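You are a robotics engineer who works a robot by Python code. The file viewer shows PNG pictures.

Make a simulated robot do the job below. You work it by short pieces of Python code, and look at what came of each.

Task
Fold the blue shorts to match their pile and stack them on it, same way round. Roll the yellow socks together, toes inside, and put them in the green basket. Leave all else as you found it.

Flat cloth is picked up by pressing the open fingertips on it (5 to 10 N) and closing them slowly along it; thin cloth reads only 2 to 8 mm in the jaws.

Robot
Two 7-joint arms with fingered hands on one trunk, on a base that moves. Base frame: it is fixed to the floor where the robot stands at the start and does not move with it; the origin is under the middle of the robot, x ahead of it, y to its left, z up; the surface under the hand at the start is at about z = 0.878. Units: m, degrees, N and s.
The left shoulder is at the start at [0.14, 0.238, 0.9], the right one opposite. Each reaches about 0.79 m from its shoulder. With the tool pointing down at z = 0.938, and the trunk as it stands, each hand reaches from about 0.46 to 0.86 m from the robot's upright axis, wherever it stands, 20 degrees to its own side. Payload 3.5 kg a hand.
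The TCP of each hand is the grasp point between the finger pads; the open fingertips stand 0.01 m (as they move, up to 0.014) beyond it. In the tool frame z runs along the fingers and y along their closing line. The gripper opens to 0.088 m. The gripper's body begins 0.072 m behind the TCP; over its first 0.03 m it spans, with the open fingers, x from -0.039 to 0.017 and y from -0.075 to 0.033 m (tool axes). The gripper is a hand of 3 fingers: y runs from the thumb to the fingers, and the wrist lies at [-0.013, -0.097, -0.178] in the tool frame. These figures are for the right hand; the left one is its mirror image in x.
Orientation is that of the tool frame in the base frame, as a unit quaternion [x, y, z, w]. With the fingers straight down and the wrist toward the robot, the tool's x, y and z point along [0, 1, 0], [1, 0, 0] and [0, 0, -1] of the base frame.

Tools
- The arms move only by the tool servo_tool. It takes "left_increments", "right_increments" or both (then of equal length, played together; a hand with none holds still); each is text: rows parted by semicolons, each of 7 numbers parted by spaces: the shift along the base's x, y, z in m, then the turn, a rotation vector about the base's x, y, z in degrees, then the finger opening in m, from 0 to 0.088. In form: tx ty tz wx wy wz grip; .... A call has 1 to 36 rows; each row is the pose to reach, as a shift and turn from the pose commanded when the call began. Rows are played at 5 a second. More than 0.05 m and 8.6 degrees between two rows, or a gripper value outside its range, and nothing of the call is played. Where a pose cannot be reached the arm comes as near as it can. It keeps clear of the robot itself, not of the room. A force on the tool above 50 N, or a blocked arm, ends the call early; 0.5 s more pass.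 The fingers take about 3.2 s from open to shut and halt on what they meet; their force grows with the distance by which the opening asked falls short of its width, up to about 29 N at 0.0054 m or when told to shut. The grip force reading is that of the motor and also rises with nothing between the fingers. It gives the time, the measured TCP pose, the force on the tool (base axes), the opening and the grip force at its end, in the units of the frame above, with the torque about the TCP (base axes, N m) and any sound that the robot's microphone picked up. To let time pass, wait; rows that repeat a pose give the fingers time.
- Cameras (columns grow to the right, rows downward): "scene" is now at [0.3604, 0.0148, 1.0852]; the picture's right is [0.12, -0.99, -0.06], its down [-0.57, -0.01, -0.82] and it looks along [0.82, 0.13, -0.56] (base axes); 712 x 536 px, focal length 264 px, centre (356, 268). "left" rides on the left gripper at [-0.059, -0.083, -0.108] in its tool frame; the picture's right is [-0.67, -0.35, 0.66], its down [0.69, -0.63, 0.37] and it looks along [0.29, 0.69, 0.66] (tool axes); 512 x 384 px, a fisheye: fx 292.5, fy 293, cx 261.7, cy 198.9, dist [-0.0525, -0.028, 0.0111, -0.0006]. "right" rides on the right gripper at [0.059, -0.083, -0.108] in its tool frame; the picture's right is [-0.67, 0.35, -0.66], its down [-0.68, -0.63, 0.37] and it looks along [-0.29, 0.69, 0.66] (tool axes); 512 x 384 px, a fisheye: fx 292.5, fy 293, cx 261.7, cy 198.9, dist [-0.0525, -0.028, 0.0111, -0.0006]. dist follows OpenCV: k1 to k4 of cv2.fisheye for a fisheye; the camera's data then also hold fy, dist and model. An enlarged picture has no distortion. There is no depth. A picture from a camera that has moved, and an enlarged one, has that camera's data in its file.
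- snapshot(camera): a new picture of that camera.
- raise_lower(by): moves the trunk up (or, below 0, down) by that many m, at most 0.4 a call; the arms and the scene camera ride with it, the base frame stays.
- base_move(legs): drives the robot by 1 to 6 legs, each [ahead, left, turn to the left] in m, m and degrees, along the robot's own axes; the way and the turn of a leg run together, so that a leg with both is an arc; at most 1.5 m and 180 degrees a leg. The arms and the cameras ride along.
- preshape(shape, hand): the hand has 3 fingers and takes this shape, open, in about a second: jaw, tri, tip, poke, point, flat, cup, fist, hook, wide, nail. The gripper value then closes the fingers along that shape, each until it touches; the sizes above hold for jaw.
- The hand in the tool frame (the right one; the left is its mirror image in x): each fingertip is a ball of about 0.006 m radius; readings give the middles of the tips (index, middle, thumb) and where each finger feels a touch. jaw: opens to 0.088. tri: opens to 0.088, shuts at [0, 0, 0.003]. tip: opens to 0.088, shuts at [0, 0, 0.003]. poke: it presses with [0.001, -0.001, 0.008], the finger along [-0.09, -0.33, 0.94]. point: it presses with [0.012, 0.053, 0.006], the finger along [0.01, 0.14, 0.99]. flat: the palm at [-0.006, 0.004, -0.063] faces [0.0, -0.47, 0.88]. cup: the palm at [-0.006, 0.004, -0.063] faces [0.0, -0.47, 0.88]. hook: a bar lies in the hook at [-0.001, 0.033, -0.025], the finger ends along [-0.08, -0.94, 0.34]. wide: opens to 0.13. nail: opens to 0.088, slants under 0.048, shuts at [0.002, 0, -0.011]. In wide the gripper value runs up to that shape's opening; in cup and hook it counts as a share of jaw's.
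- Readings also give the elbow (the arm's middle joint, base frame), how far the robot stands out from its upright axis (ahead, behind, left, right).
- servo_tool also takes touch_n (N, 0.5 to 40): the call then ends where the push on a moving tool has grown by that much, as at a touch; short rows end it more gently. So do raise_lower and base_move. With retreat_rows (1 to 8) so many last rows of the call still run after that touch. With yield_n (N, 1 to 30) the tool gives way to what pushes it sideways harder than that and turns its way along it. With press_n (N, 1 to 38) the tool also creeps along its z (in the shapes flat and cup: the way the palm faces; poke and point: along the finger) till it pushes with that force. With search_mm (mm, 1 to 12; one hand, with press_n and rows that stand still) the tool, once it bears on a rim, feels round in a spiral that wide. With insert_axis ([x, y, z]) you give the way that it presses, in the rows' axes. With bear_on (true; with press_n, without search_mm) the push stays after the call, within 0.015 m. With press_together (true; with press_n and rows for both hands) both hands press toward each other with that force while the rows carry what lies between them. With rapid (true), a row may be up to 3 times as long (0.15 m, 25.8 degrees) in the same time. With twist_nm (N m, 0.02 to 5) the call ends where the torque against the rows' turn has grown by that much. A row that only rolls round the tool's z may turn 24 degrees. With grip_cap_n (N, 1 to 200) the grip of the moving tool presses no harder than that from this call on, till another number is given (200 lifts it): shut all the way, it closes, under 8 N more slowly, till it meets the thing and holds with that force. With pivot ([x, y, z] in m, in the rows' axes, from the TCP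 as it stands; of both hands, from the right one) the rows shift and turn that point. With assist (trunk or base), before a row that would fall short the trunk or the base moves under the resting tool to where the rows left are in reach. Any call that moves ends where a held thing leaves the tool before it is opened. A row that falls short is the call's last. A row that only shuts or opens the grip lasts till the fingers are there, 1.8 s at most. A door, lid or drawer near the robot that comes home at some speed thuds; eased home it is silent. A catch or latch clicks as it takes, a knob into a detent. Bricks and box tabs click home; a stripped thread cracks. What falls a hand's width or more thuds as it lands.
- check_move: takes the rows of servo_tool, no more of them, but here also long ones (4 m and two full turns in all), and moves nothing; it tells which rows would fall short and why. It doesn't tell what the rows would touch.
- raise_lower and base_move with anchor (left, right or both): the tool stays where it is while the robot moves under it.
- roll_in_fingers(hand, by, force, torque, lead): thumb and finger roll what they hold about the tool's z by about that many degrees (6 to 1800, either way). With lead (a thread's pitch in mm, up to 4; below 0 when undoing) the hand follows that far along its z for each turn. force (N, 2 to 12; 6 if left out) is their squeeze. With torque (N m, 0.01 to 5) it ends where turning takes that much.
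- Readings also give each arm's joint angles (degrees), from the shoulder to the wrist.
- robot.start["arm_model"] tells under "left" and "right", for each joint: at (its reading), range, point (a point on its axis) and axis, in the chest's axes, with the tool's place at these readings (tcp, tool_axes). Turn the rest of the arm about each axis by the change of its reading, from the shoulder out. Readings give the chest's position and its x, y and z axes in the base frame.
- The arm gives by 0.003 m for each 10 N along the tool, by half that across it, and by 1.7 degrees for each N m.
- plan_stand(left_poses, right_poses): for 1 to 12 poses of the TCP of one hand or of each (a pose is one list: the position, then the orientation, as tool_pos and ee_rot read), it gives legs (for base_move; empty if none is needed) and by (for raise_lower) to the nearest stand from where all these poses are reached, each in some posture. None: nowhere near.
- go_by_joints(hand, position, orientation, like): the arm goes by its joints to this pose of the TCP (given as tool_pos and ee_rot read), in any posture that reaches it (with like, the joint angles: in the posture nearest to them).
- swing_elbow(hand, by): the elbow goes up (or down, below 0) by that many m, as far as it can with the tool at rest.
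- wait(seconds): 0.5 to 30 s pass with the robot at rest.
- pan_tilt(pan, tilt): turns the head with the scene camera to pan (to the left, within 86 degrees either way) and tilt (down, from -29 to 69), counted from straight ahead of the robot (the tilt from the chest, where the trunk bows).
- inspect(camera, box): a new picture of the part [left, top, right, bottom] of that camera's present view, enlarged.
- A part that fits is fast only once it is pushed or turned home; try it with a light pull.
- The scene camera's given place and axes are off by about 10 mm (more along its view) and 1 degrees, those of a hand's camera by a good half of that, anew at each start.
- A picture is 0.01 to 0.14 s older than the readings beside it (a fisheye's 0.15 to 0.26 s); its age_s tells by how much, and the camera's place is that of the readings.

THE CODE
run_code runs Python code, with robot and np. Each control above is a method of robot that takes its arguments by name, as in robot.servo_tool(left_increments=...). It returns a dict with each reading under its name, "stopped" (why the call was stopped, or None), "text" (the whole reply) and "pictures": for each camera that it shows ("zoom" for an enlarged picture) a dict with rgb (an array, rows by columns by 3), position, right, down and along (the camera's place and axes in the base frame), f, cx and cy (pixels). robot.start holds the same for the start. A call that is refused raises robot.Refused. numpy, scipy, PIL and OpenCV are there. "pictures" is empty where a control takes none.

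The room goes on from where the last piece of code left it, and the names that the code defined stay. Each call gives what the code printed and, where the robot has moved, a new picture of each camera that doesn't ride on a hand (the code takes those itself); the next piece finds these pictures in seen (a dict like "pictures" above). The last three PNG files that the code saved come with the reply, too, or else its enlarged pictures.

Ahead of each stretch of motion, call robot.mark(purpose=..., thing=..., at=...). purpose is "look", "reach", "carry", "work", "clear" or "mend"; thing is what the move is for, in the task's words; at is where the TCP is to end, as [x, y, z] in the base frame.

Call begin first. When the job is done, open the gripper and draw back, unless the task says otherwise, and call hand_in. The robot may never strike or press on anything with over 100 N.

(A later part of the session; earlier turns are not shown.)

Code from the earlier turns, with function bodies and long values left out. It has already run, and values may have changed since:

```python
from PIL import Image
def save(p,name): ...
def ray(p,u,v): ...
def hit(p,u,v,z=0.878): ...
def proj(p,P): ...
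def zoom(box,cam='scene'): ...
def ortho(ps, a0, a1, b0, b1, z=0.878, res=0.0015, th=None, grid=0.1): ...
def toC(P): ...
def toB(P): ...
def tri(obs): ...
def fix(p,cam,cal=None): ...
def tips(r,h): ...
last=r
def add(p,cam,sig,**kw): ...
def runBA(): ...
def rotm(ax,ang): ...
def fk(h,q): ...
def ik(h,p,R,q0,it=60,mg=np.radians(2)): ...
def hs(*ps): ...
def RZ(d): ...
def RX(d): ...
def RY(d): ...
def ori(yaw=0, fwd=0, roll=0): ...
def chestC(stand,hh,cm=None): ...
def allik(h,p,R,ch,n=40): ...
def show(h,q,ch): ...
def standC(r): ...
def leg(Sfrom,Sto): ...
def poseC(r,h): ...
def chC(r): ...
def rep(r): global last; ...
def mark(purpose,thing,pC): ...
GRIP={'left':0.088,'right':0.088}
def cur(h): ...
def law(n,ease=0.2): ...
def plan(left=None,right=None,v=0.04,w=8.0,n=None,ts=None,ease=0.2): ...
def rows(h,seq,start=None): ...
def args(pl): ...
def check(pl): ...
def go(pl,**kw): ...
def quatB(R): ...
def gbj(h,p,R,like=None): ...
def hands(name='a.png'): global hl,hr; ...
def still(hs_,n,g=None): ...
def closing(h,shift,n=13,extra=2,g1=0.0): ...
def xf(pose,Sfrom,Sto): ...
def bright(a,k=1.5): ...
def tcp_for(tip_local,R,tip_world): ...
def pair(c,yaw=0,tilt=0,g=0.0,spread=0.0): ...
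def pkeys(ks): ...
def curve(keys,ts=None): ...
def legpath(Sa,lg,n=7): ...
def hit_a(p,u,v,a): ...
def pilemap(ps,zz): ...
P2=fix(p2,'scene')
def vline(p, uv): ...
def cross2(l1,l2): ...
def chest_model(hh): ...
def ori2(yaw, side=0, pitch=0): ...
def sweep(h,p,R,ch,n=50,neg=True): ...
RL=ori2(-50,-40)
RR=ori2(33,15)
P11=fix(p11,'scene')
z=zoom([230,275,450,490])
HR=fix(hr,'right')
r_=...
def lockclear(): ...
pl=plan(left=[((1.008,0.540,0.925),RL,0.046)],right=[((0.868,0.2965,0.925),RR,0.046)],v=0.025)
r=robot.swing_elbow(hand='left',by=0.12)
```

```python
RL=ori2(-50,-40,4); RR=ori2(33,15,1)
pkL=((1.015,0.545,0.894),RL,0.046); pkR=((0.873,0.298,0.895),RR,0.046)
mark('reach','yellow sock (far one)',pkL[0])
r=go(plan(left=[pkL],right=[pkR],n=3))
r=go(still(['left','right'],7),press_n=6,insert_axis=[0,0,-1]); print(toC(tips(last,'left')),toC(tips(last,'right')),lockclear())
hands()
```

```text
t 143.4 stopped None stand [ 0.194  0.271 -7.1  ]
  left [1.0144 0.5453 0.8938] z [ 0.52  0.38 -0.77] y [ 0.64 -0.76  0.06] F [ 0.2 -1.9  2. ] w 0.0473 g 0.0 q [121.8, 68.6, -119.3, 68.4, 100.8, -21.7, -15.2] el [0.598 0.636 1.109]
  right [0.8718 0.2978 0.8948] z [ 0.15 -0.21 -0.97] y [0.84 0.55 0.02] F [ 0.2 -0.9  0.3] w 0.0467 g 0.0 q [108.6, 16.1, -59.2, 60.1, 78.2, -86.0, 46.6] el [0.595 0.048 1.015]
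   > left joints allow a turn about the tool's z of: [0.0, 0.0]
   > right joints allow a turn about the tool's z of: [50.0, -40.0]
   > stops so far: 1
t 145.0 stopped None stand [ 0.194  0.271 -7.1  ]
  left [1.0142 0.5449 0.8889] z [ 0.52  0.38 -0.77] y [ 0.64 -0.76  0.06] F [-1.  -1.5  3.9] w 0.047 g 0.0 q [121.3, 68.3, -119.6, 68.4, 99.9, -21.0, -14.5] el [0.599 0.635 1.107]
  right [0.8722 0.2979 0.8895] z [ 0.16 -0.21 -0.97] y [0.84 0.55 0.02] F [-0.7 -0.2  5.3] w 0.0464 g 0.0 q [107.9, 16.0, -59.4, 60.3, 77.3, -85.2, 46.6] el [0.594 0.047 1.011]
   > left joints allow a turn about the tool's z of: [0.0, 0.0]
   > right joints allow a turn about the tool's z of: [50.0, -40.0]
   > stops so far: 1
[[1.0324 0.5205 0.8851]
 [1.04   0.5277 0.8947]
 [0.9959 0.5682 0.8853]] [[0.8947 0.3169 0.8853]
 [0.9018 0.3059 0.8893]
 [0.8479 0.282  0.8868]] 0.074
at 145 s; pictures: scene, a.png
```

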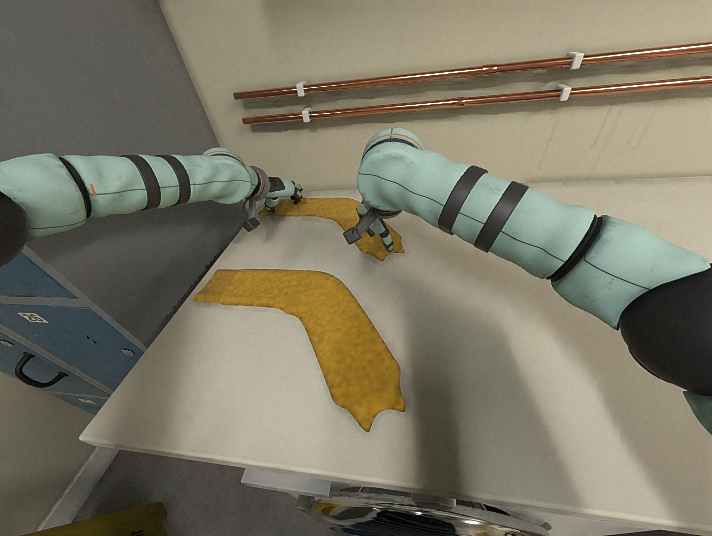

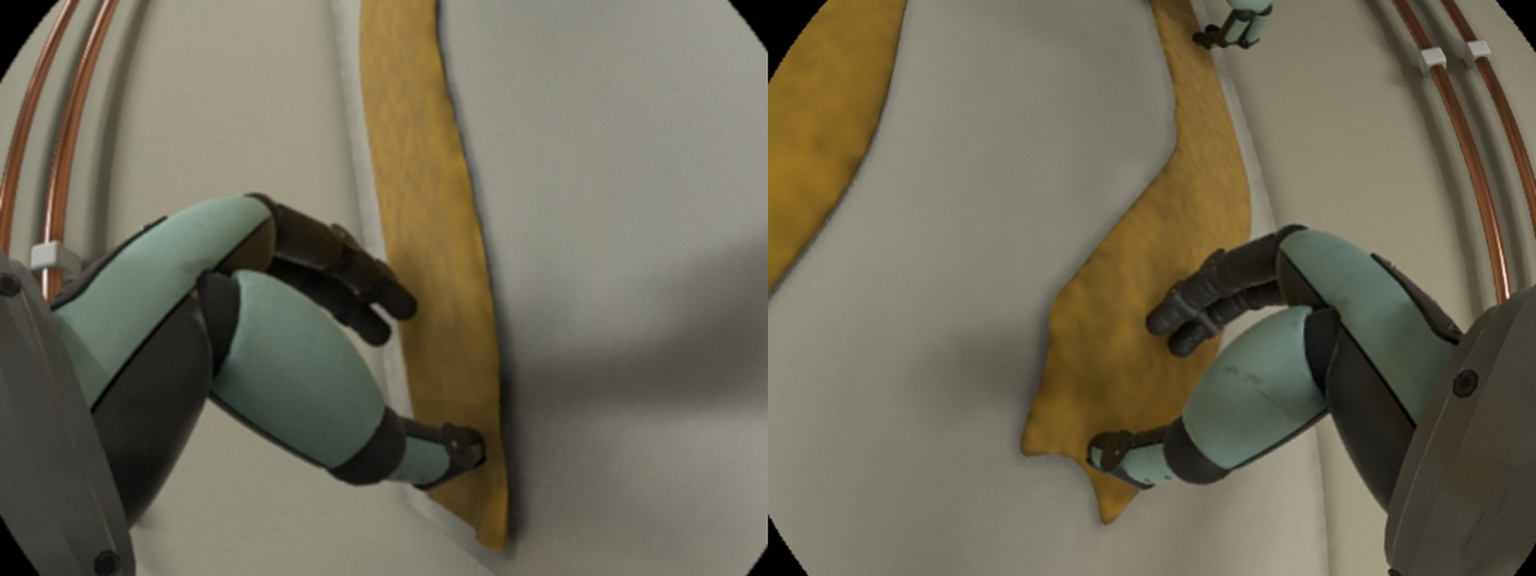

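```python
mark('reach','yellow sock (far one)',(1.03,0.527,0.889))
r=go({'left':closing('left',0.024*np.array([0.64,-0.77,0]),n=11),'right':closing('right',0.024*np.array([0.84,0.545,0]),n=11)},press_n=6,insert_axis=[0,0,-1])
print(toC(tips(last,'left')),toC(tips(last,'right')),lockclear())
hands(); z=zoom([230,160,430,290]); save(z,'b.png')
```

```text
t 148.1 stopped None stand [ 0.194  0.271 -7.1  ]
  left [1.0291 0.526  0.8891] z [ 0.53  0.37 -0.76] y [ 0.64 -0.76  0.07] F [-3.6 -0.3  6.1] w 0.0049 g 29.1 q [119.5, 64.1, -117.5, 63.4, 101.6, -21.7, -15.4] el [0.612 0.617 1.099]
  right [0.8915 0.3116 0.8888] z [ 0.15 -0.21 -0.97] y [0.84 0.55 0.02] F [-2.  -1.4  5.6] w 0.0046 g 28.7 q [110.6, 10.0, -58.6, 47.1, 76.7, -80.4, 39.1] el [0.591 0.082 1.017]
   > left_touch: [[-0.0078, 0.0095, 0.0104], -, -]
   > left joints allow a turn about the tool's z of: [0.0, 0.0]
   > right joints allow a turn about the tool's z of: [40.0, -30.0]
   > stops so far: 1
[[1.0334 0.5176 0.8848]
 [1.0371 0.5272 0.895 ]
 [1.0287 0.5276 0.8889]] [[0.8941 0.3195 0.8858]
 [0.9042 0.3086 0.8888]
 [0.8908 0.307  0.8897]] 0.088
at 148 s; pictures: scene, a.png, b.png
```

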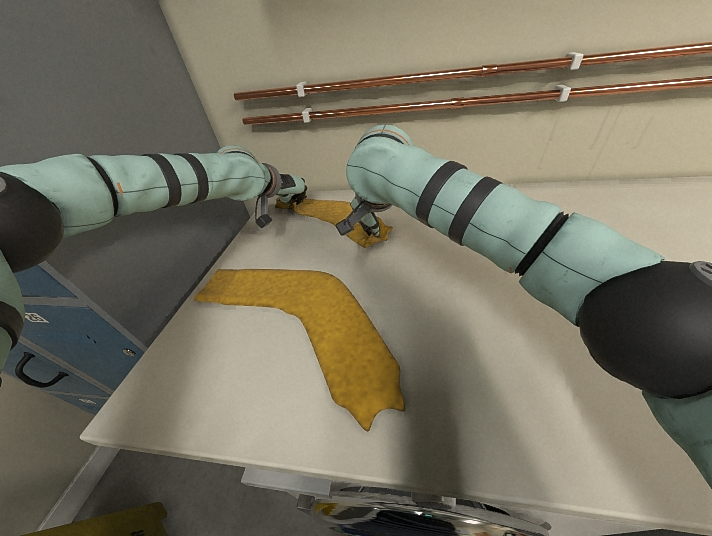

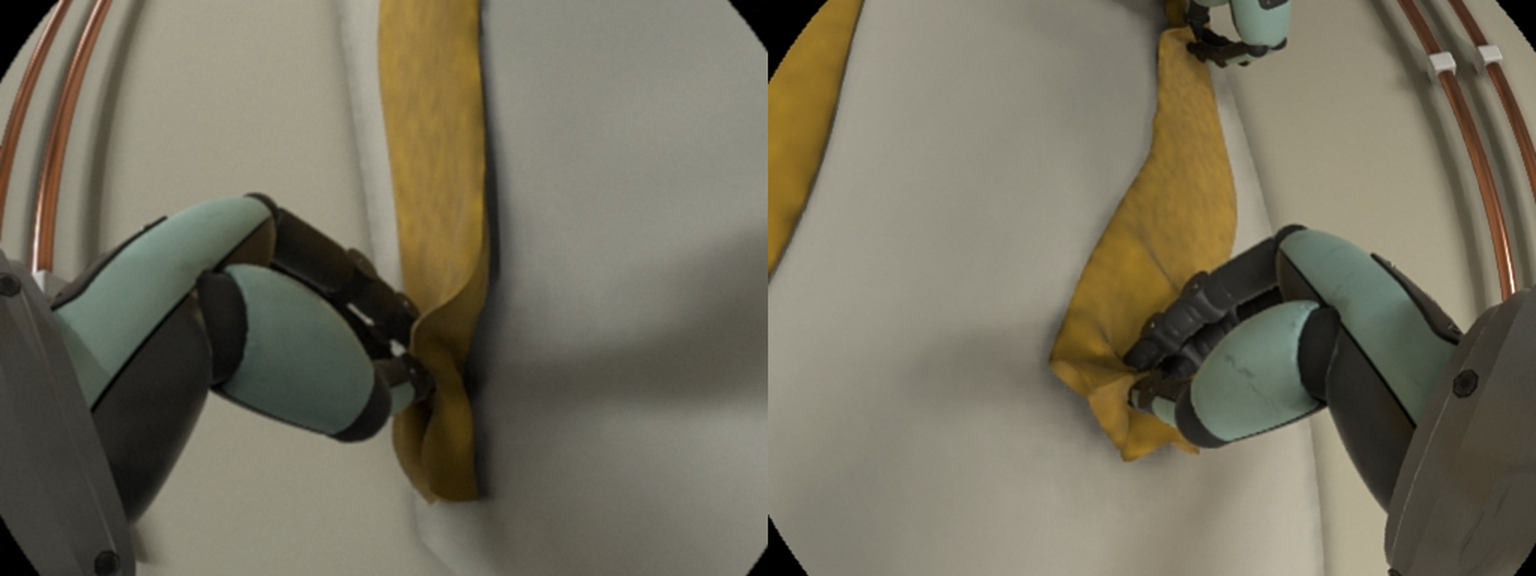

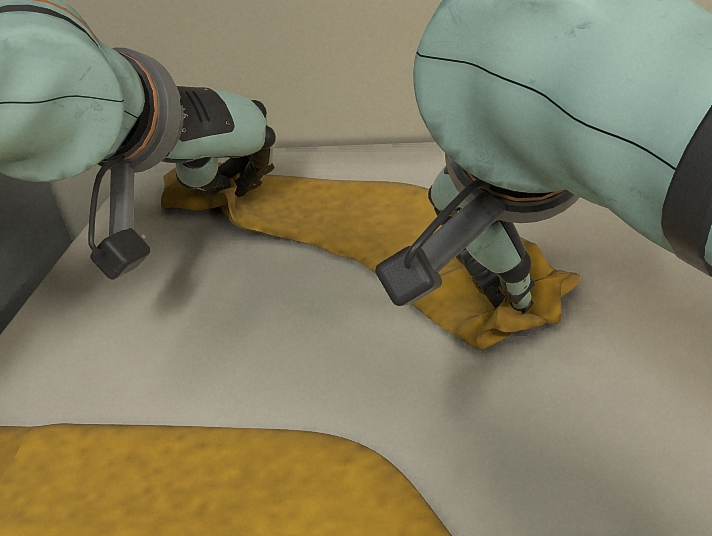

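```python
G0={h:cur(h) for h in ('left','right')}; C0=(G0['left'][0]+G0['right'][0])/2
def sh(d,g=0.0): return {h:(G0[h][0]+np.array(d),G0[h][1],g) for h in G0}
ks=[sh((-0.02,-0.003,0.04)),sh((-0.10,-0.01,0.062)),sh((-0.225,0,0.05))]
pl=plan(**pkeys(ks),v=0.028); r_=check(plan(**pkeys(ks+[sh((-0.268,0,0.006))]),v=0.028))
if 'every row' in r_['text']:
    mark('carry','yellow sock (onto the other)',G0['left'][0]+[-0.268,0,0.006])
    r=go(pl); print(lockclear()); hands(); z=zoom([170,190,470,450]); save(z,'b.png')
```

```text
15 rows: every row is in reach
left fingertips at the last pose, as now bent (base frame): [[0.655, 0.653, 0.888], [0.658, 0.663, 0.898], [0.649, 0.661, 0.893]]
right fingertips at the last pose, as now bent (base frame): [[0.556, 0.43, 0.889], [0.568, 0.422, 0.892], [0.555, 0.418, 0.893]]
t 151.1 stopped None stand [ 0.194  0.271 -7.1  ]
  left [0.8043 0.5267 0.9366] z [ 0.53  0.37 -0.76] y [ 0.64 -0.76  0.07] F [-0.  -1.3  2. ] w 0.0046 g 29.0 q [140.8, 102.7, -119.6, 127.0, 67.8, -51.9, 30.3] el [0.46  0.748 1.121]
  right [0.667  0.311  0.9362] z [ 0.16 -0.21 -0.97] y [0.84 0.55 0.02] F [ 0.5 -0.7  0.2] w 0.0043 g 29.2 q [116.2, 27.8, -64.4, 109.8, 99.1, -113.9, 97.2] el [0.59  0.002 1.07 ]
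   > left joints allow a turn about the tool's z of: [220.0, -80.0]
   > right joints allow a turn about the tool's z of: [70.0, -110.0]
   > stops so far: 1
0.11
at 151 s; pictures: scene, a.png, b.png
```

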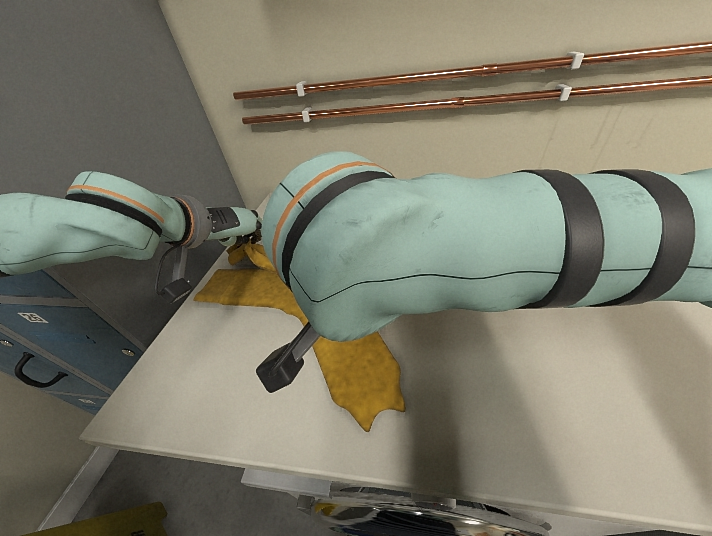

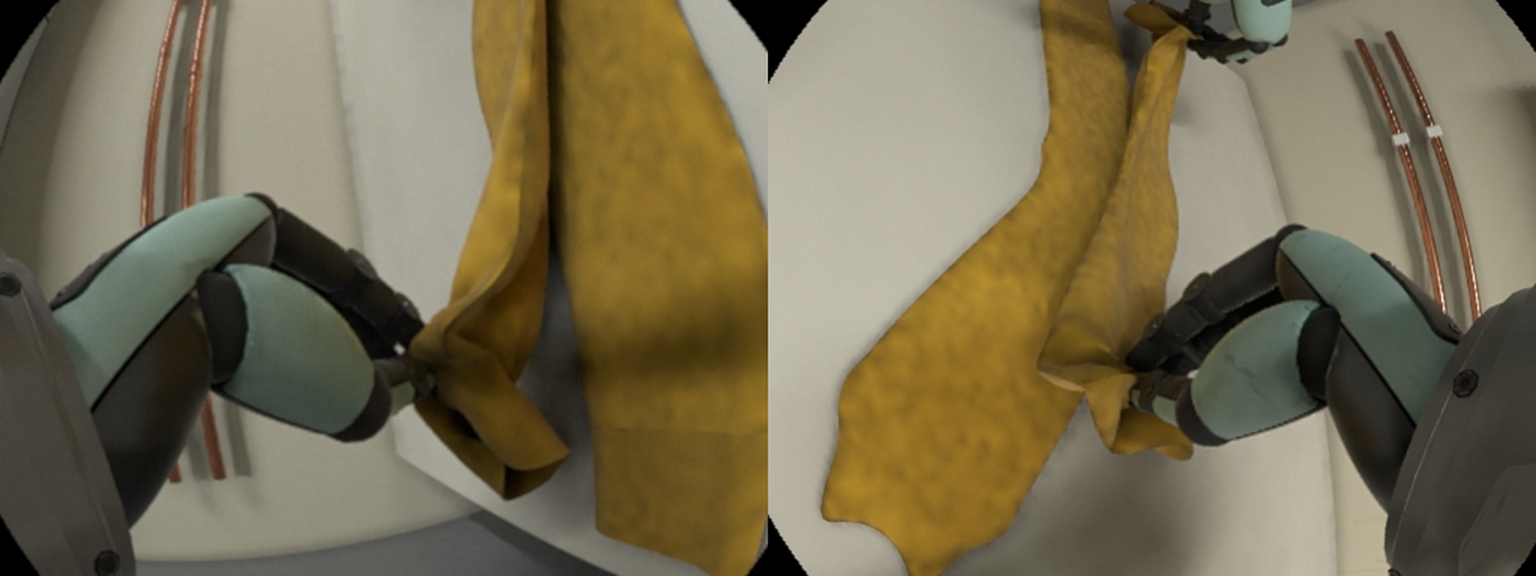

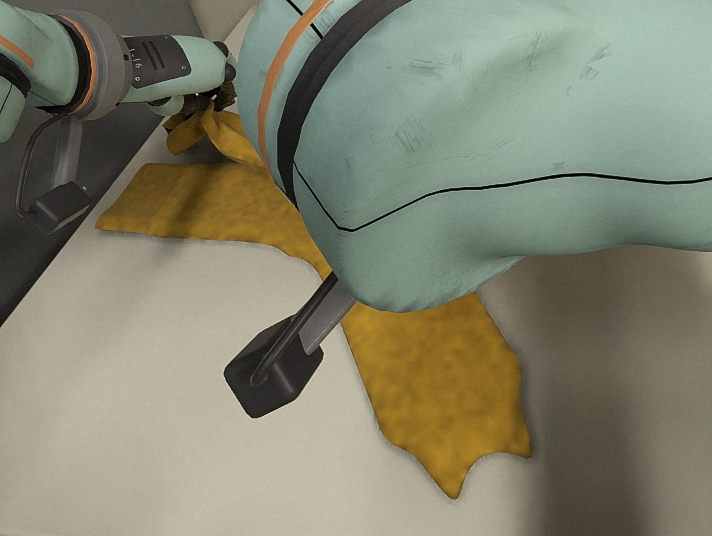

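```python
zl=zoom([250,0,480,340],'left'); zr=zoom([130,0,330,310],'right')
im=hs(zl,zr); Image.fromarray(bright(np.array(im.resize((1536,768),Image.LANCZOS)),1.2)).save('b.png')
HL,HR=fix(hl,'left'),fix(hr,'right')
Image.fromarray(np.hstack([ortho([HL],0.5,0.95,0.2,0.66,z=0.884,res=0.0007,grid=0.05),ortho([HR],0.5,0.95,0.2,0.66,z=0.884,res=0.0007,grid=0.05)])).save('a.png')
```

```text
at 151 s; pictures: b.png, a.png
```

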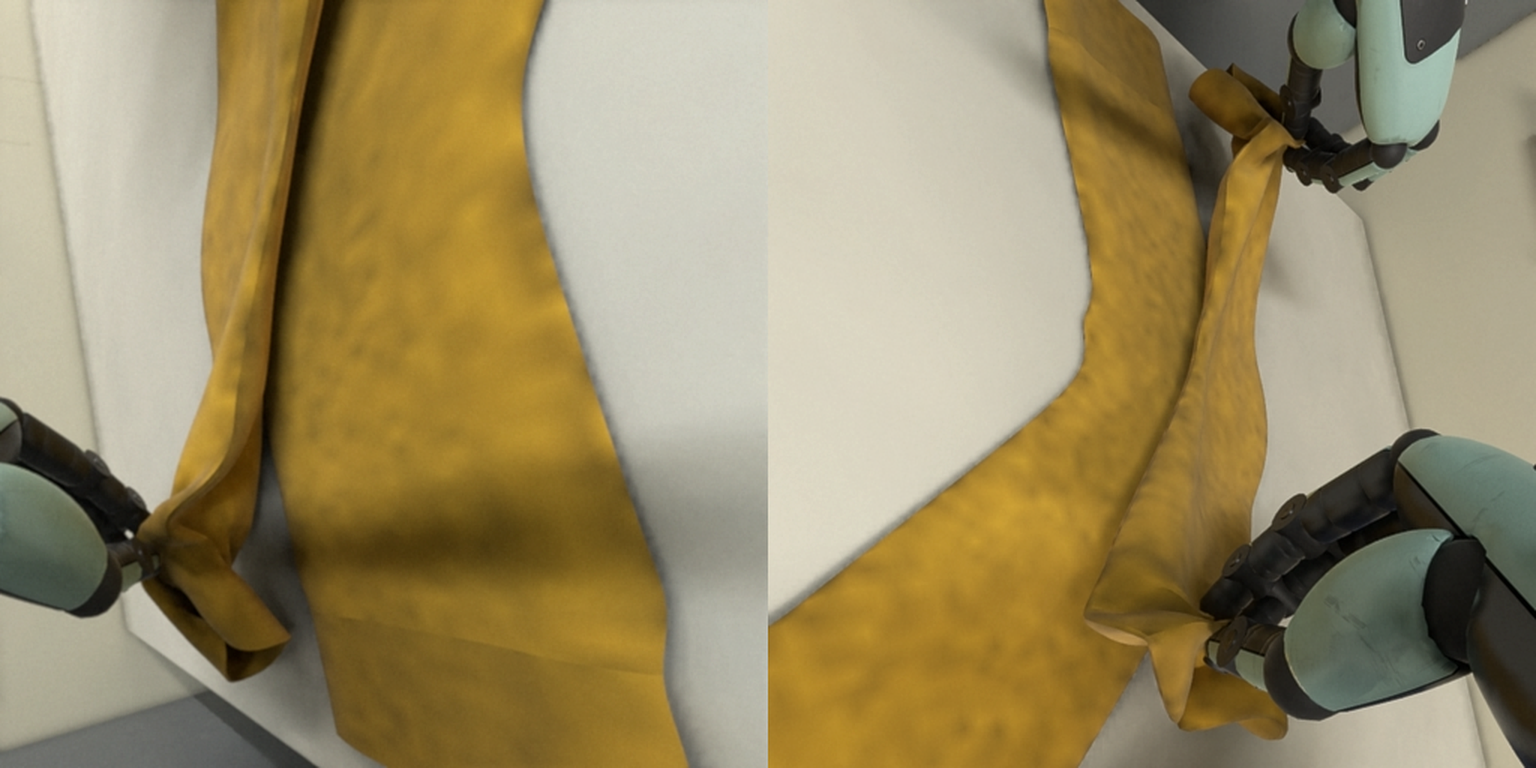

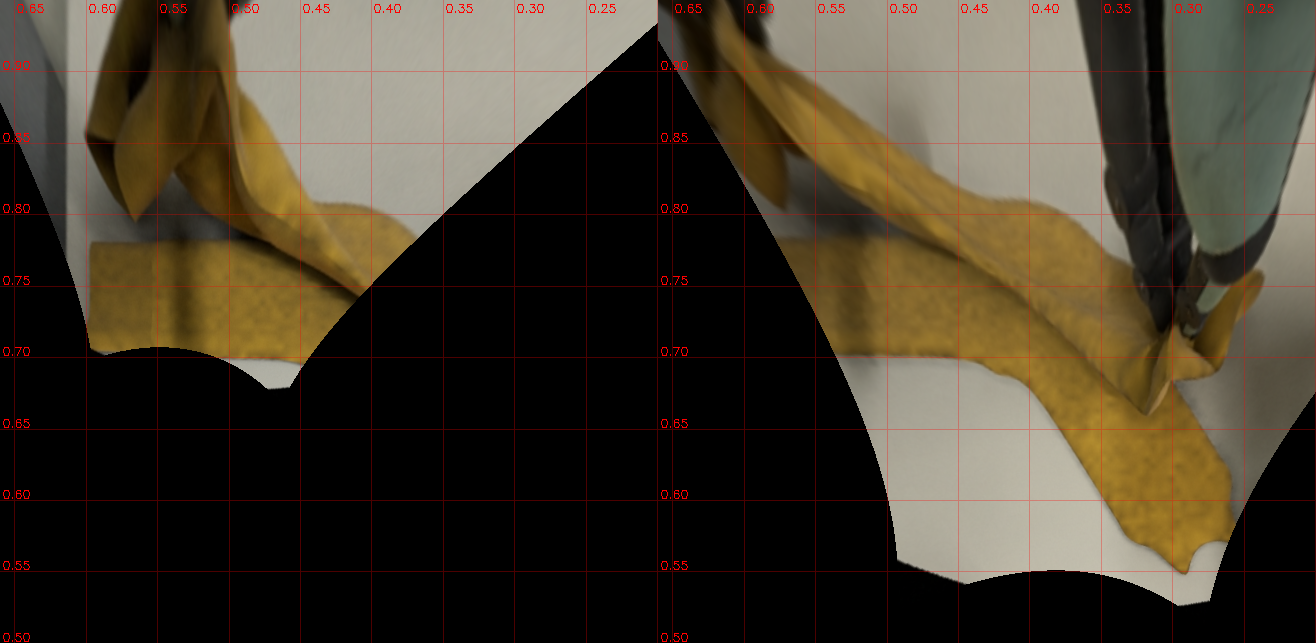

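```python
dF=np.array([0.84,0.545,0]); T=np.array([-0.272,0,0])
kL=[(G0['left'][0]+T+[-0.012,0.008,0.042],G0['left'][1],0),(G0['left'][0]+T+[-0.008,0.005,0.025],G0['left'][1],0),(G0['left'][0]+T+[0,0,0.005],G0['left'][1],0)]
kR=[(G0['right'][0]+T-0.018*dF+[0,0,0.04],G0['right'][1],0),(G0['right'][0]+T-0.014*dF+[0,0,0.024],G0['right'][1],0),(G0['right'][0]+T+[0,0,0.005],G0['right'][1],0)]
pl=plan(left=kL,right=kR,v=0.017); r_=check(pl)
if 'every row' in r_['text']:
    mark('carry','yellow sock (onto the other)',kL[-1][0])
    r=go(pl); hands(); z=zoom([170,190,470,450]); save(z,'b.png')
```

```text
10 rows: every row is in reach
left fingertips at the last pose, as now bent (base frame): [[0.651, 0.651, 0.889], [0.653, 0.661, 0.899], [0.645, 0.66, 0.895]]
right fingertips at the last pose, as now bent (base frame): [[0.552, 0.429, 0.891], [0.563, 0.422, 0.893], [0.55, 0.418, 0.894]]
t 153.5 stopped None stand [ 0.194  0.271 -7.1  ]
  left [0.7569 0.5259 0.8938] z [ 0.52  0.37 -0.76] y [ 0.64 -0.76  0.07] F [-2.4 -1.1  3.1] w 0.0046 g 29.1 q [135.0, 108.3, -120.3, 138.5, 55.4, -54.8, 40.7] el [0.439 0.762 1.102]
  right [0.6194 0.3116 0.8945] z [ 0.15 -0.21 -0.97] y [0.84 0.55 0.02] F [-1.3  0.   1.6] w 0.0043 g 28.8 q [116.5, 26.6, -70.4, 119.6, 97.9, -114.9, 110.0] el [0.591 0.007 1.066]
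   > left joints allow a turn about the tool's z of: [220.0, -70.0]
   > right joints allow a turn about the tool's z of: [50.0, -120.0]
   > stops so far: 1
at 154 s; pictures: scene, a.png, b.png
```

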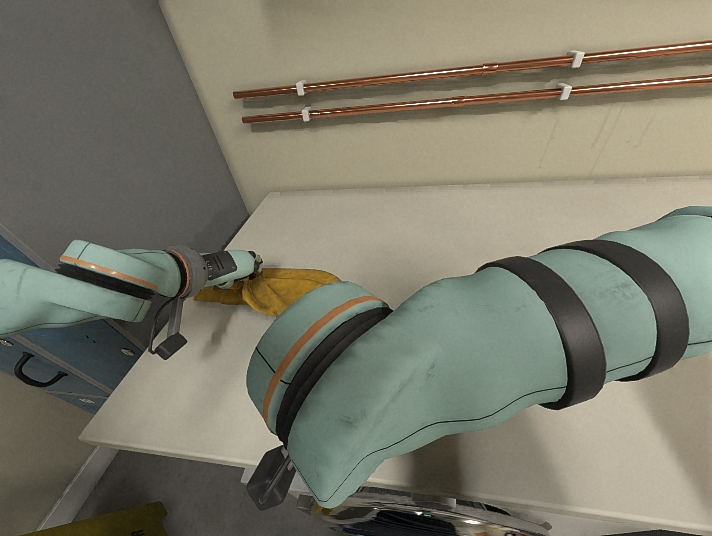

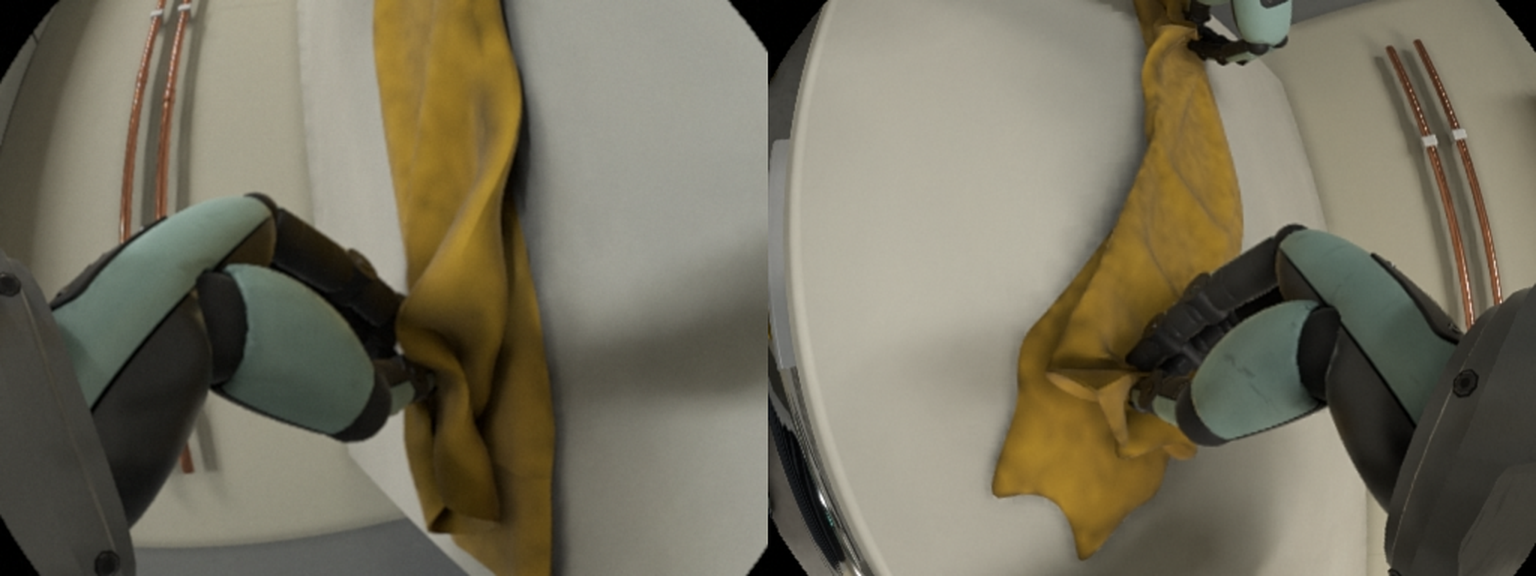

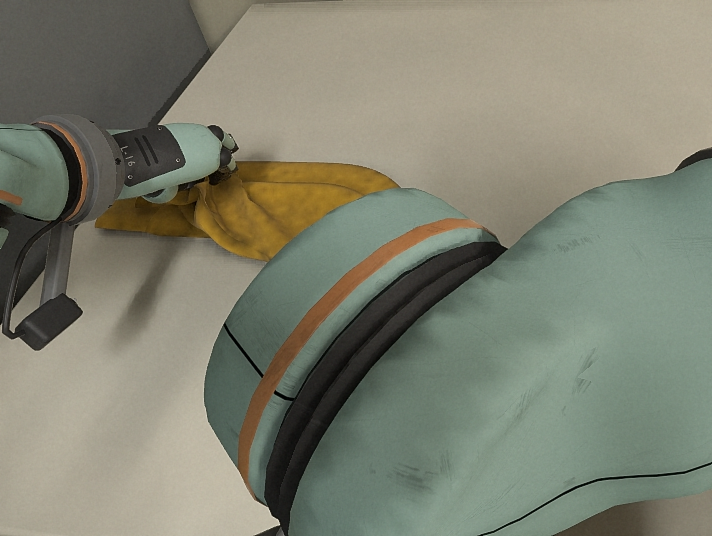

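```python
pl={'left':closing('left',-0.026*np.array([0.64,-0.77,0])+[0,0,-0.003],n=10,extra=0,g1=0.05),'right':closing('right',-0.026*dF+[0,0,-0.003],n=10,extra=0,g1=0.05)}
mark('clear','yellow sock (spread its ends)',pl['left'][-1][0])
r=go(pl); hands(); print(toC(tips(last,'left')),toC(tips(last,'right')))
zl=zoom([230,100,480,384],'left'); zr=zoom([110,100,330,384],'right')
im=hs(zl,zr); Image.fromarray(bright(np.array(im.resize((1536,768),Image.LANCZOS)),1.2)).save('b.png')
```

```text
t 156.0 stopped None stand [ 0.194  0.271 -7.1  ]
  left [0.7409 0.5452 0.8912] z [ 0.53  0.37 -0.76] y [ 0.64 -0.76  0.07] F [ 0.1 -2.   1.5] w 0.05 g 0.0 q [134.0, 115.0, -119.8, 140.8, 56.2, -53.3, 34.7] el [0.408 0.773 1.088]
  right [0.5981 0.2969 0.8917] z [ 0.16 -0.21 -0.97] y [0.84 0.55 0.02] F [-0.4  0.1  2.3] w 0.051 g 0.1 q [117.9, 28.8, -71.7, 125.6, 99.5, -115.5, 115.1] el [ 0.589 -0.001  1.076]
   > left joints allow a turn about the tool's z of: [270.0, -10.0]
   > right joints allow a turn about the tool's z of: [50.0, -130.0]
   > stops so far: 1
[[0.7605 0.519  0.8879]
 [0.7682 0.5287 0.8963]
 [0.7205 0.5709 0.8876]] [[0.6247 0.3199 0.888 ]
 [0.6293 0.3055 0.8906]
 [0.572  0.2793 0.8884]]
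at 156 s; pictures: scene, a.png, b.png
```

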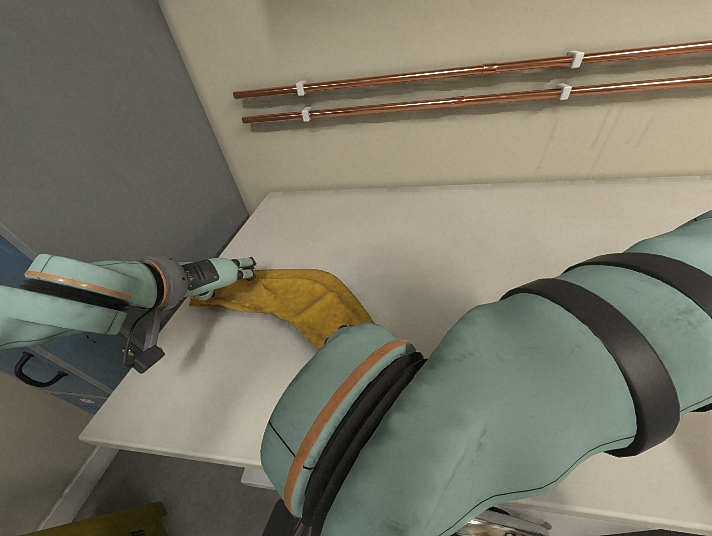

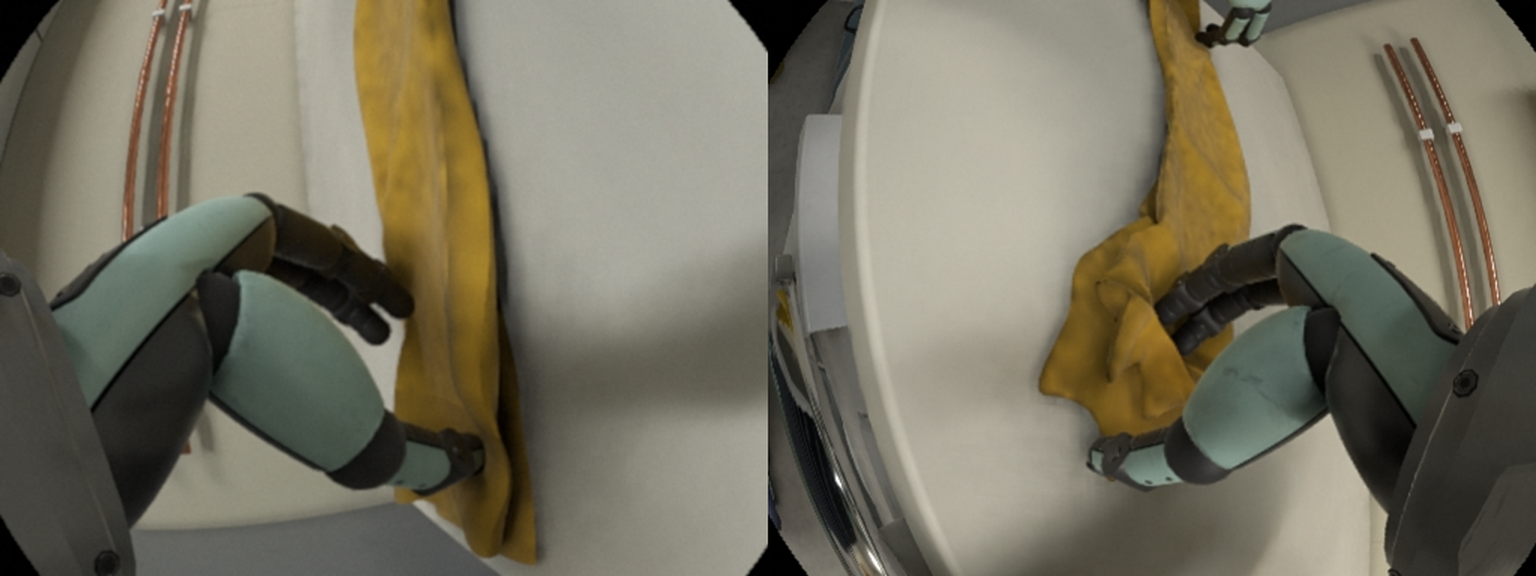

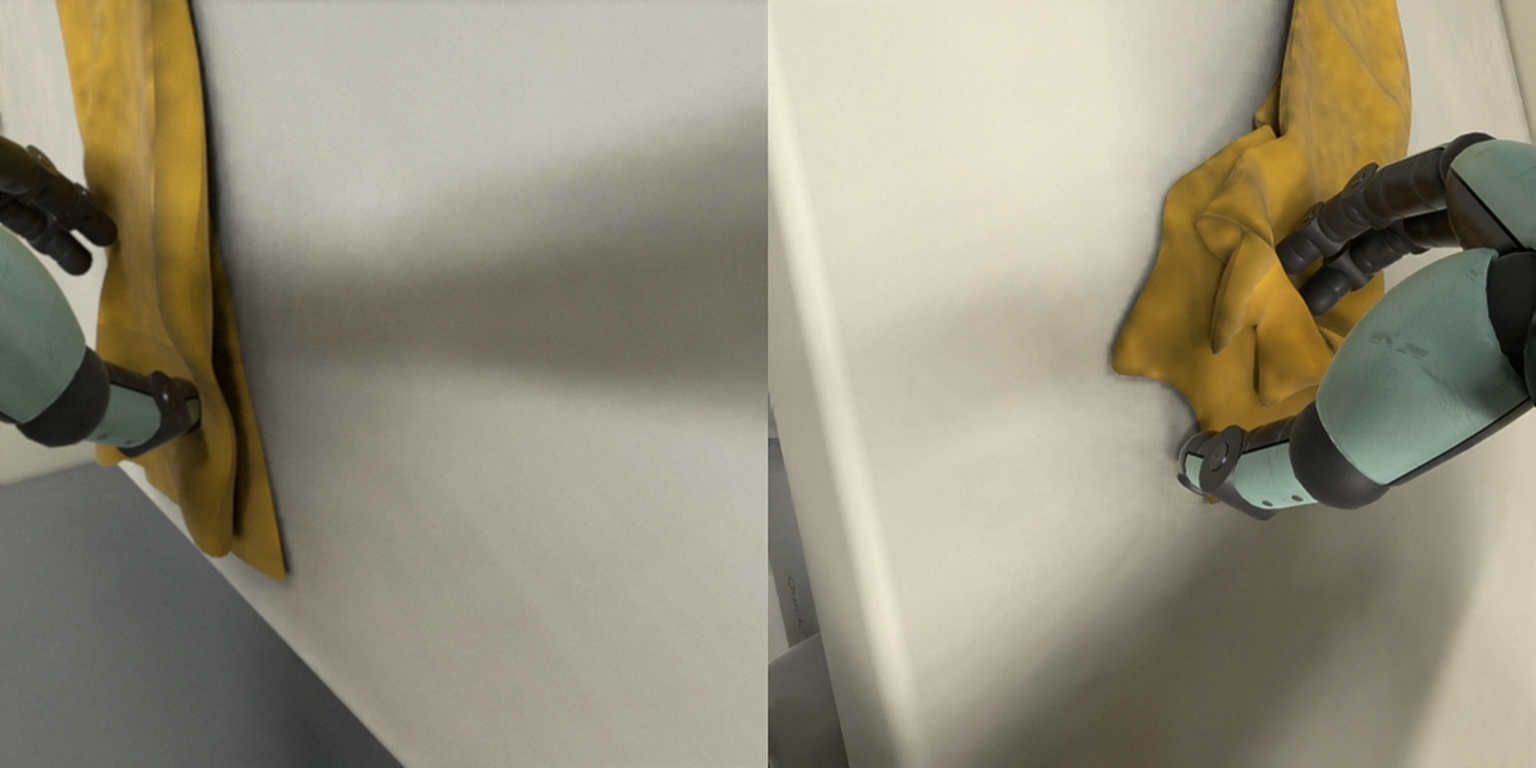

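```python
mark('work','yellow socks (pinch both toes)',cur('right')[0])
r=go(still(['right'],4),press_n=7,insert_axis=[0,0,-1])
r=go({'right':closing('right',0.006*dF,n=12)},press_n=7,insert_axis=[0,0,-1])
print(toC(tips(last,'right')))
hands(); zr=zoom([110,100,330,384],'right'); save(zr,'b.png')
```

```text
t 157.5 stopped None stand [ 0.194  0.271 -7.1  ]
  left [0.7403 0.5459 0.8911] z [ 0.53  0.37 -0.76] y [ 0.64 -0.76  0.07] F [-0.6 -1.7  1. ] w 0.02 g 3.3 q [133.9, 115.2, -119.8, 140.9, 56.2, -53.3, 34.6] el [0.407 0.773 1.087]
  right [0.5987 0.2979 0.8913] z [ 0.16 -0.2  -0.97] y [0.84 0.54 0.03] F [1.4 0.4 6.7] w 0.0497 g 0.1 q [117.9, 28.7, -71.9, 125.6, 99.0, -115.6, 115.4] el [ 0.589 -0.     1.075]
   > right joints allow a turn about the tool's z of: [50.0, -130.0]
   > stops so far: 1
t 162.1 stopped None stand [ 0.194  0.271 -7.1  ]
  left [0.74   0.5459 0.8914] z [ 0.53  0.37 -0.76] y [ 0.64 -0.76  0.07] F [-0.7 -1.8  0.9] w 0.0167 g 0.5 q [133.9, 115.2, -119.8, 140.8, 56.3, -53.3, 34.6] el [0.407 0.773 1.087]
  right [0.6022 0.3013 0.8909] z [ 0.16 -0.2  -0.97] y [0.84 0.55 0.02] F [-0.9  0.9  8. ] w 0.0076 g 28.9 q [117.6, 28.3, -71.7, 124.3, 98.6, -115.0, 114.0] el [0.59  0.002 1.073]
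   > right joints allow a turn about the tool's z of: [50.0, -130.0]
   > stops so far: 1
[[0.607  0.3102 0.8877]
 [0.6144 0.2976 0.8914]
 [0.6008 0.2999 0.8921]]
at 162 s; pictures: scene, a.png, b.png
```

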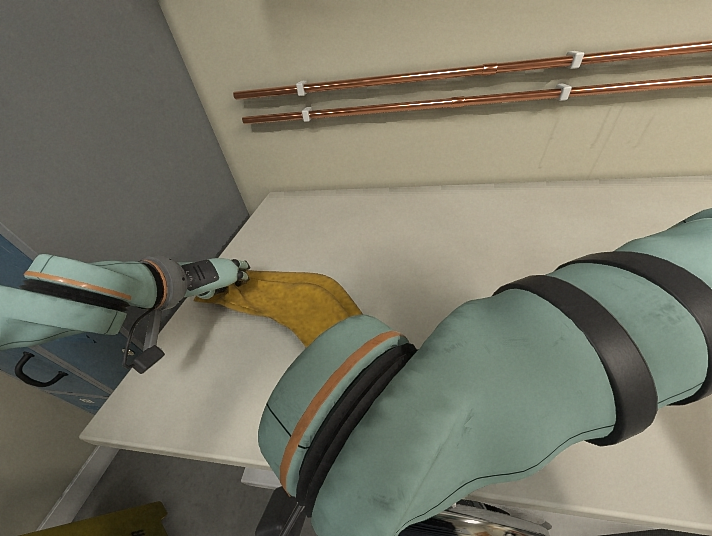

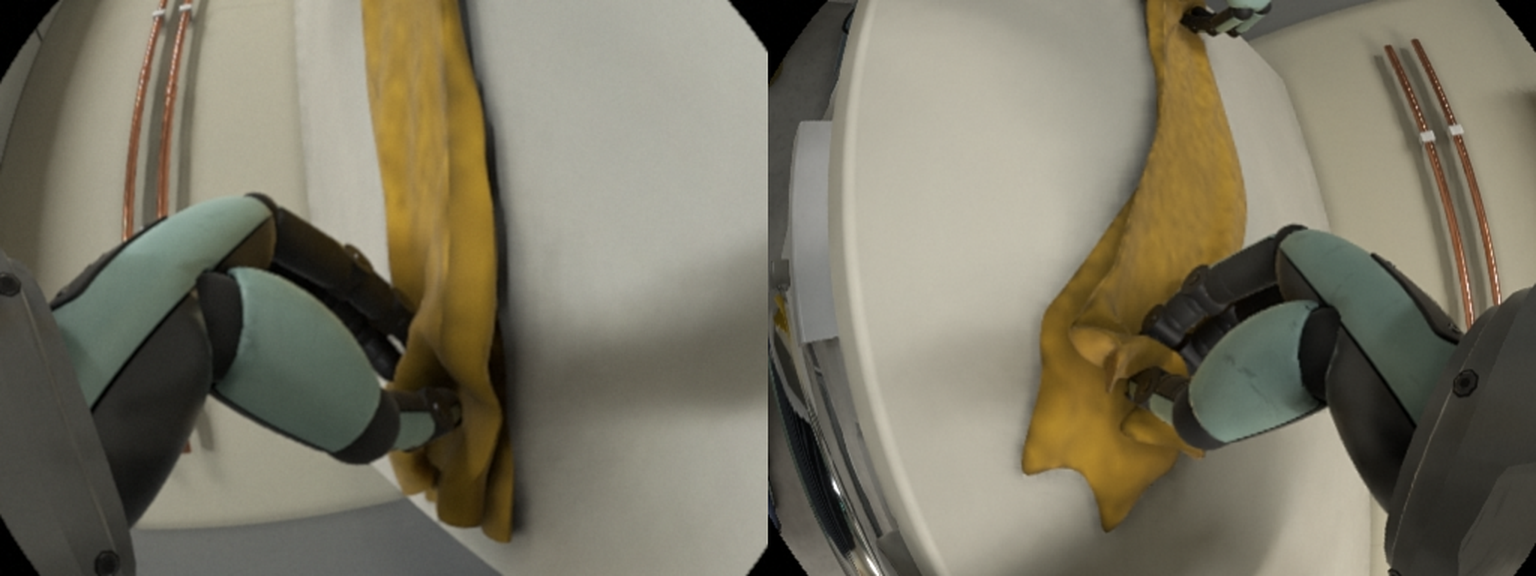

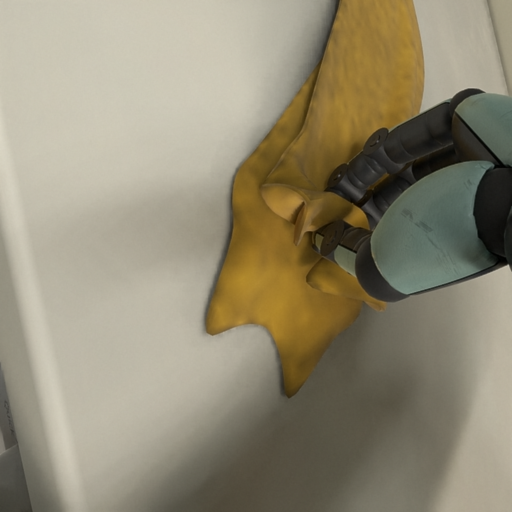

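```python
HL,HR=fix(hl,'left'),fix(hr,'right'); ZR=fix(zr,'right')
for n,uv in dict(tip1=(209,333),notch=(258,323),tip2=(290,396),left=(234,180),right=(360,312)).items(): print(n,toC(hit(ZR,*uv,0.881)))
print(toC(tips(last,'left')),last['left_width'],last.get('left_touch'))
zl=zoom([200,120,420,384],'left'); save(zl,'b.png')
print(last['text'])
```

```text
tip1 [0.5459 0.2853 0.881 ]
notch [0.5636 0.2799 0.881 ]
tip2 [0.5699 0.2518 0.881 ]
left [0.567  0.3269 0.881 ]
right [0.6194 0.2585 0.881 ]
[[0.747  0.5353 0.8863]
 [0.7548 0.543  0.8958]
 [0.7308 0.5583 0.8891]] 0.0167 None
t: 162.1
left_tool_pos: [0.6246, 0.6749, 0.8914]
left_ee_rot: [0.843, 0.413, 0.322, -0.118]
left_force: [-0.4, -1.9, 0.9]
left_mean force: [-0.39, -1.86, 0.95]
left_moment: [0.04, -0.16, -0.06]
left_width: 0.0167
left_gripper_force: 0.5
left_shape: jaw
left_fingertips: [[-0.0049, 0.0123, 0.0036], [0.0096, 0.012, 0.0033], [-0.0001, -0.0155, 0.0015]]
left_joint angles: [133.9, 115.2, -119.8, 140.8, 56.3, -53.3, 34.6]
left_elbow: [0.255, 0.836, 1.087]
right_tool_pos: [0.5351, 0.4088, 0.8909]
right_ee_rot: [0.389, 0.912, -0.041, 0.123]
right_force: [-1.0, 0.7, 8.0]
right_mean force: [-1.09, 0.22, 7.97]
right_moment: [0.02, -0.09, 0.02]
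right_width: 0.0076
right_gripper_force: 28.9
right_shape: jaw
right_fingertips: [[0.0056, 0.0088, 0.002], [-0.0095, 0.0082, 0.0022], [-0.0007, -0.0019, -0.0011]]
right_joint angles: [117.6, 28.3, -71.7, 124.3, 98.6, -115.0, 114.0]
right_elbow: [0.579, 0.112, 1.0731]
right joints allow a turn about the tool's z of: [50.0, -130.0]
trunk travel left (down, up): [-0.1, 0.355]
robot x, y, heading: [0.1397, 0.3022, 3.7]
stands out: [0.54, 0.26, 0.6, 0.3]
chest position: [0.207, 0.3078, 1.0098]
chest axes: [[0.9436, 0.0578, -0.326], [-0.0614, 0.9981, -0.0007], [0.3254, 0.0206, 0.9454]]
head pan, tilt: [14.9, 24.0]
stops so far: 1
at 162 s; pictures: b.png
```

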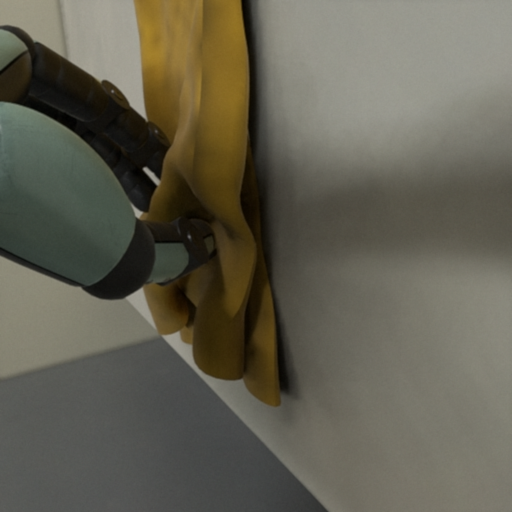

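```python
GRIP['left']=0.017; pL,RLc,_=cur('left'); RR=ori2(33,8,3)
kL=[(pL+[0,0,0.0],RLc,0.05),(pL+[0,0,0.03],RLc,0.052),(np.array([0.76,0.53,0.98]),RLc,0.052)]
kR=[((0.600,0.301,0.897),ori2(33,12,2),0.034),((0.597,0.301,0.897),RR,0.044),((0.597,0.301,0.893),RR,0.044)]
pl=plan(left=kL,right=kR,n=12,ts=[0,0.55,0.75,1],ease=0.05); r_=check(pl)
mark('mend','yellow socks (pinch both toes)',kR[-1][0])
r=go(pl)
r=go(still(['right'],6),press_n=7,insert_axis=[0,0,-1]); print(toC(tips(last,'right')))
hands(); zr=zoom([110,100,330,384],'right'); save(zr,'b.png')
```

```text
12 rows: every row is in reach
left fingertips at the last pose, as now bent (base frame): [[0.656, 0.654, 0.975], [0.663, 0.662, 0.984], [0.637, 0.673, 0.977]]
right fingertips at the last pose, as now bent (base frame): [[0.534, 0.417, 0.888], [0.543, 0.406, 0.89], [0.529, 0.406, 0.892]]
t 164.9 stopped None stand [ 0.194  0.271 -7.1  ]
  left [0.7603 0.5293 0.9797] z [ 0.53  0.37 -0.76] y [ 0.64 -0.76  0.07] F [-1.9 -1.   0.3] w 0.0548 g 0.0 q [140.4, 110.8, -106.7, 134.1, 82.1, -63.4, 25.7] el [0.426 0.765 1.106]
  right [0.5978 0.3003 0.8913] z [ 0.12 -0.09 -0.99] y [0.84 0.54 0.05] F [-0.5 -0.5  0.9] w 0.0424 g 0.1 q [113.7, 31.1, -68.9, 127.4, 95.2, -111.1, 114.3] el [ 0.59  -0.019  1.058]
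   > left joints allow a turn about the tool's z of: [270.0, -80.0]
   > right joints allow a turn about the tool's z of: [60.0, -130.0]
   > stops so far: 1
t 166.3 stopped None stand [ 0.194  0.271 -7.1  ]
  left [0.7601 0.5295 0.9794] z [ 0.53  0.37 -0.76] y [ 0.64 -0.76  0.07] F [-1.6 -1.1  0.3] w 0.0548 g 0.1 q [140.3, 110.9, -106.8, 134.2, 81.8, -63.3, 25.7] el [0.426 0.765 1.106]
  right [0.5978 0.3001 0.8901] z [ 0.12 -0.09 -0.99] y [0.84 0.54 0.05] F [ 0.1 -1.1  7.1] w 0.0437 g 0.2 q [113.4, 31.1, -69.0, 127.5, 94.8, -111.0, 114.3] el [ 0.59  -0.019  1.057]
   > right joints allow a turn about the tool's z of: [50.0, -130.0]
   > stops so far: 1
[[0.6191 0.3186 0.888 ]
 [0.6264 0.3079 0.8893]
 [0.5739 0.2841 0.8869]]
at 166 s; pictures: scene, a.png, b.png
```

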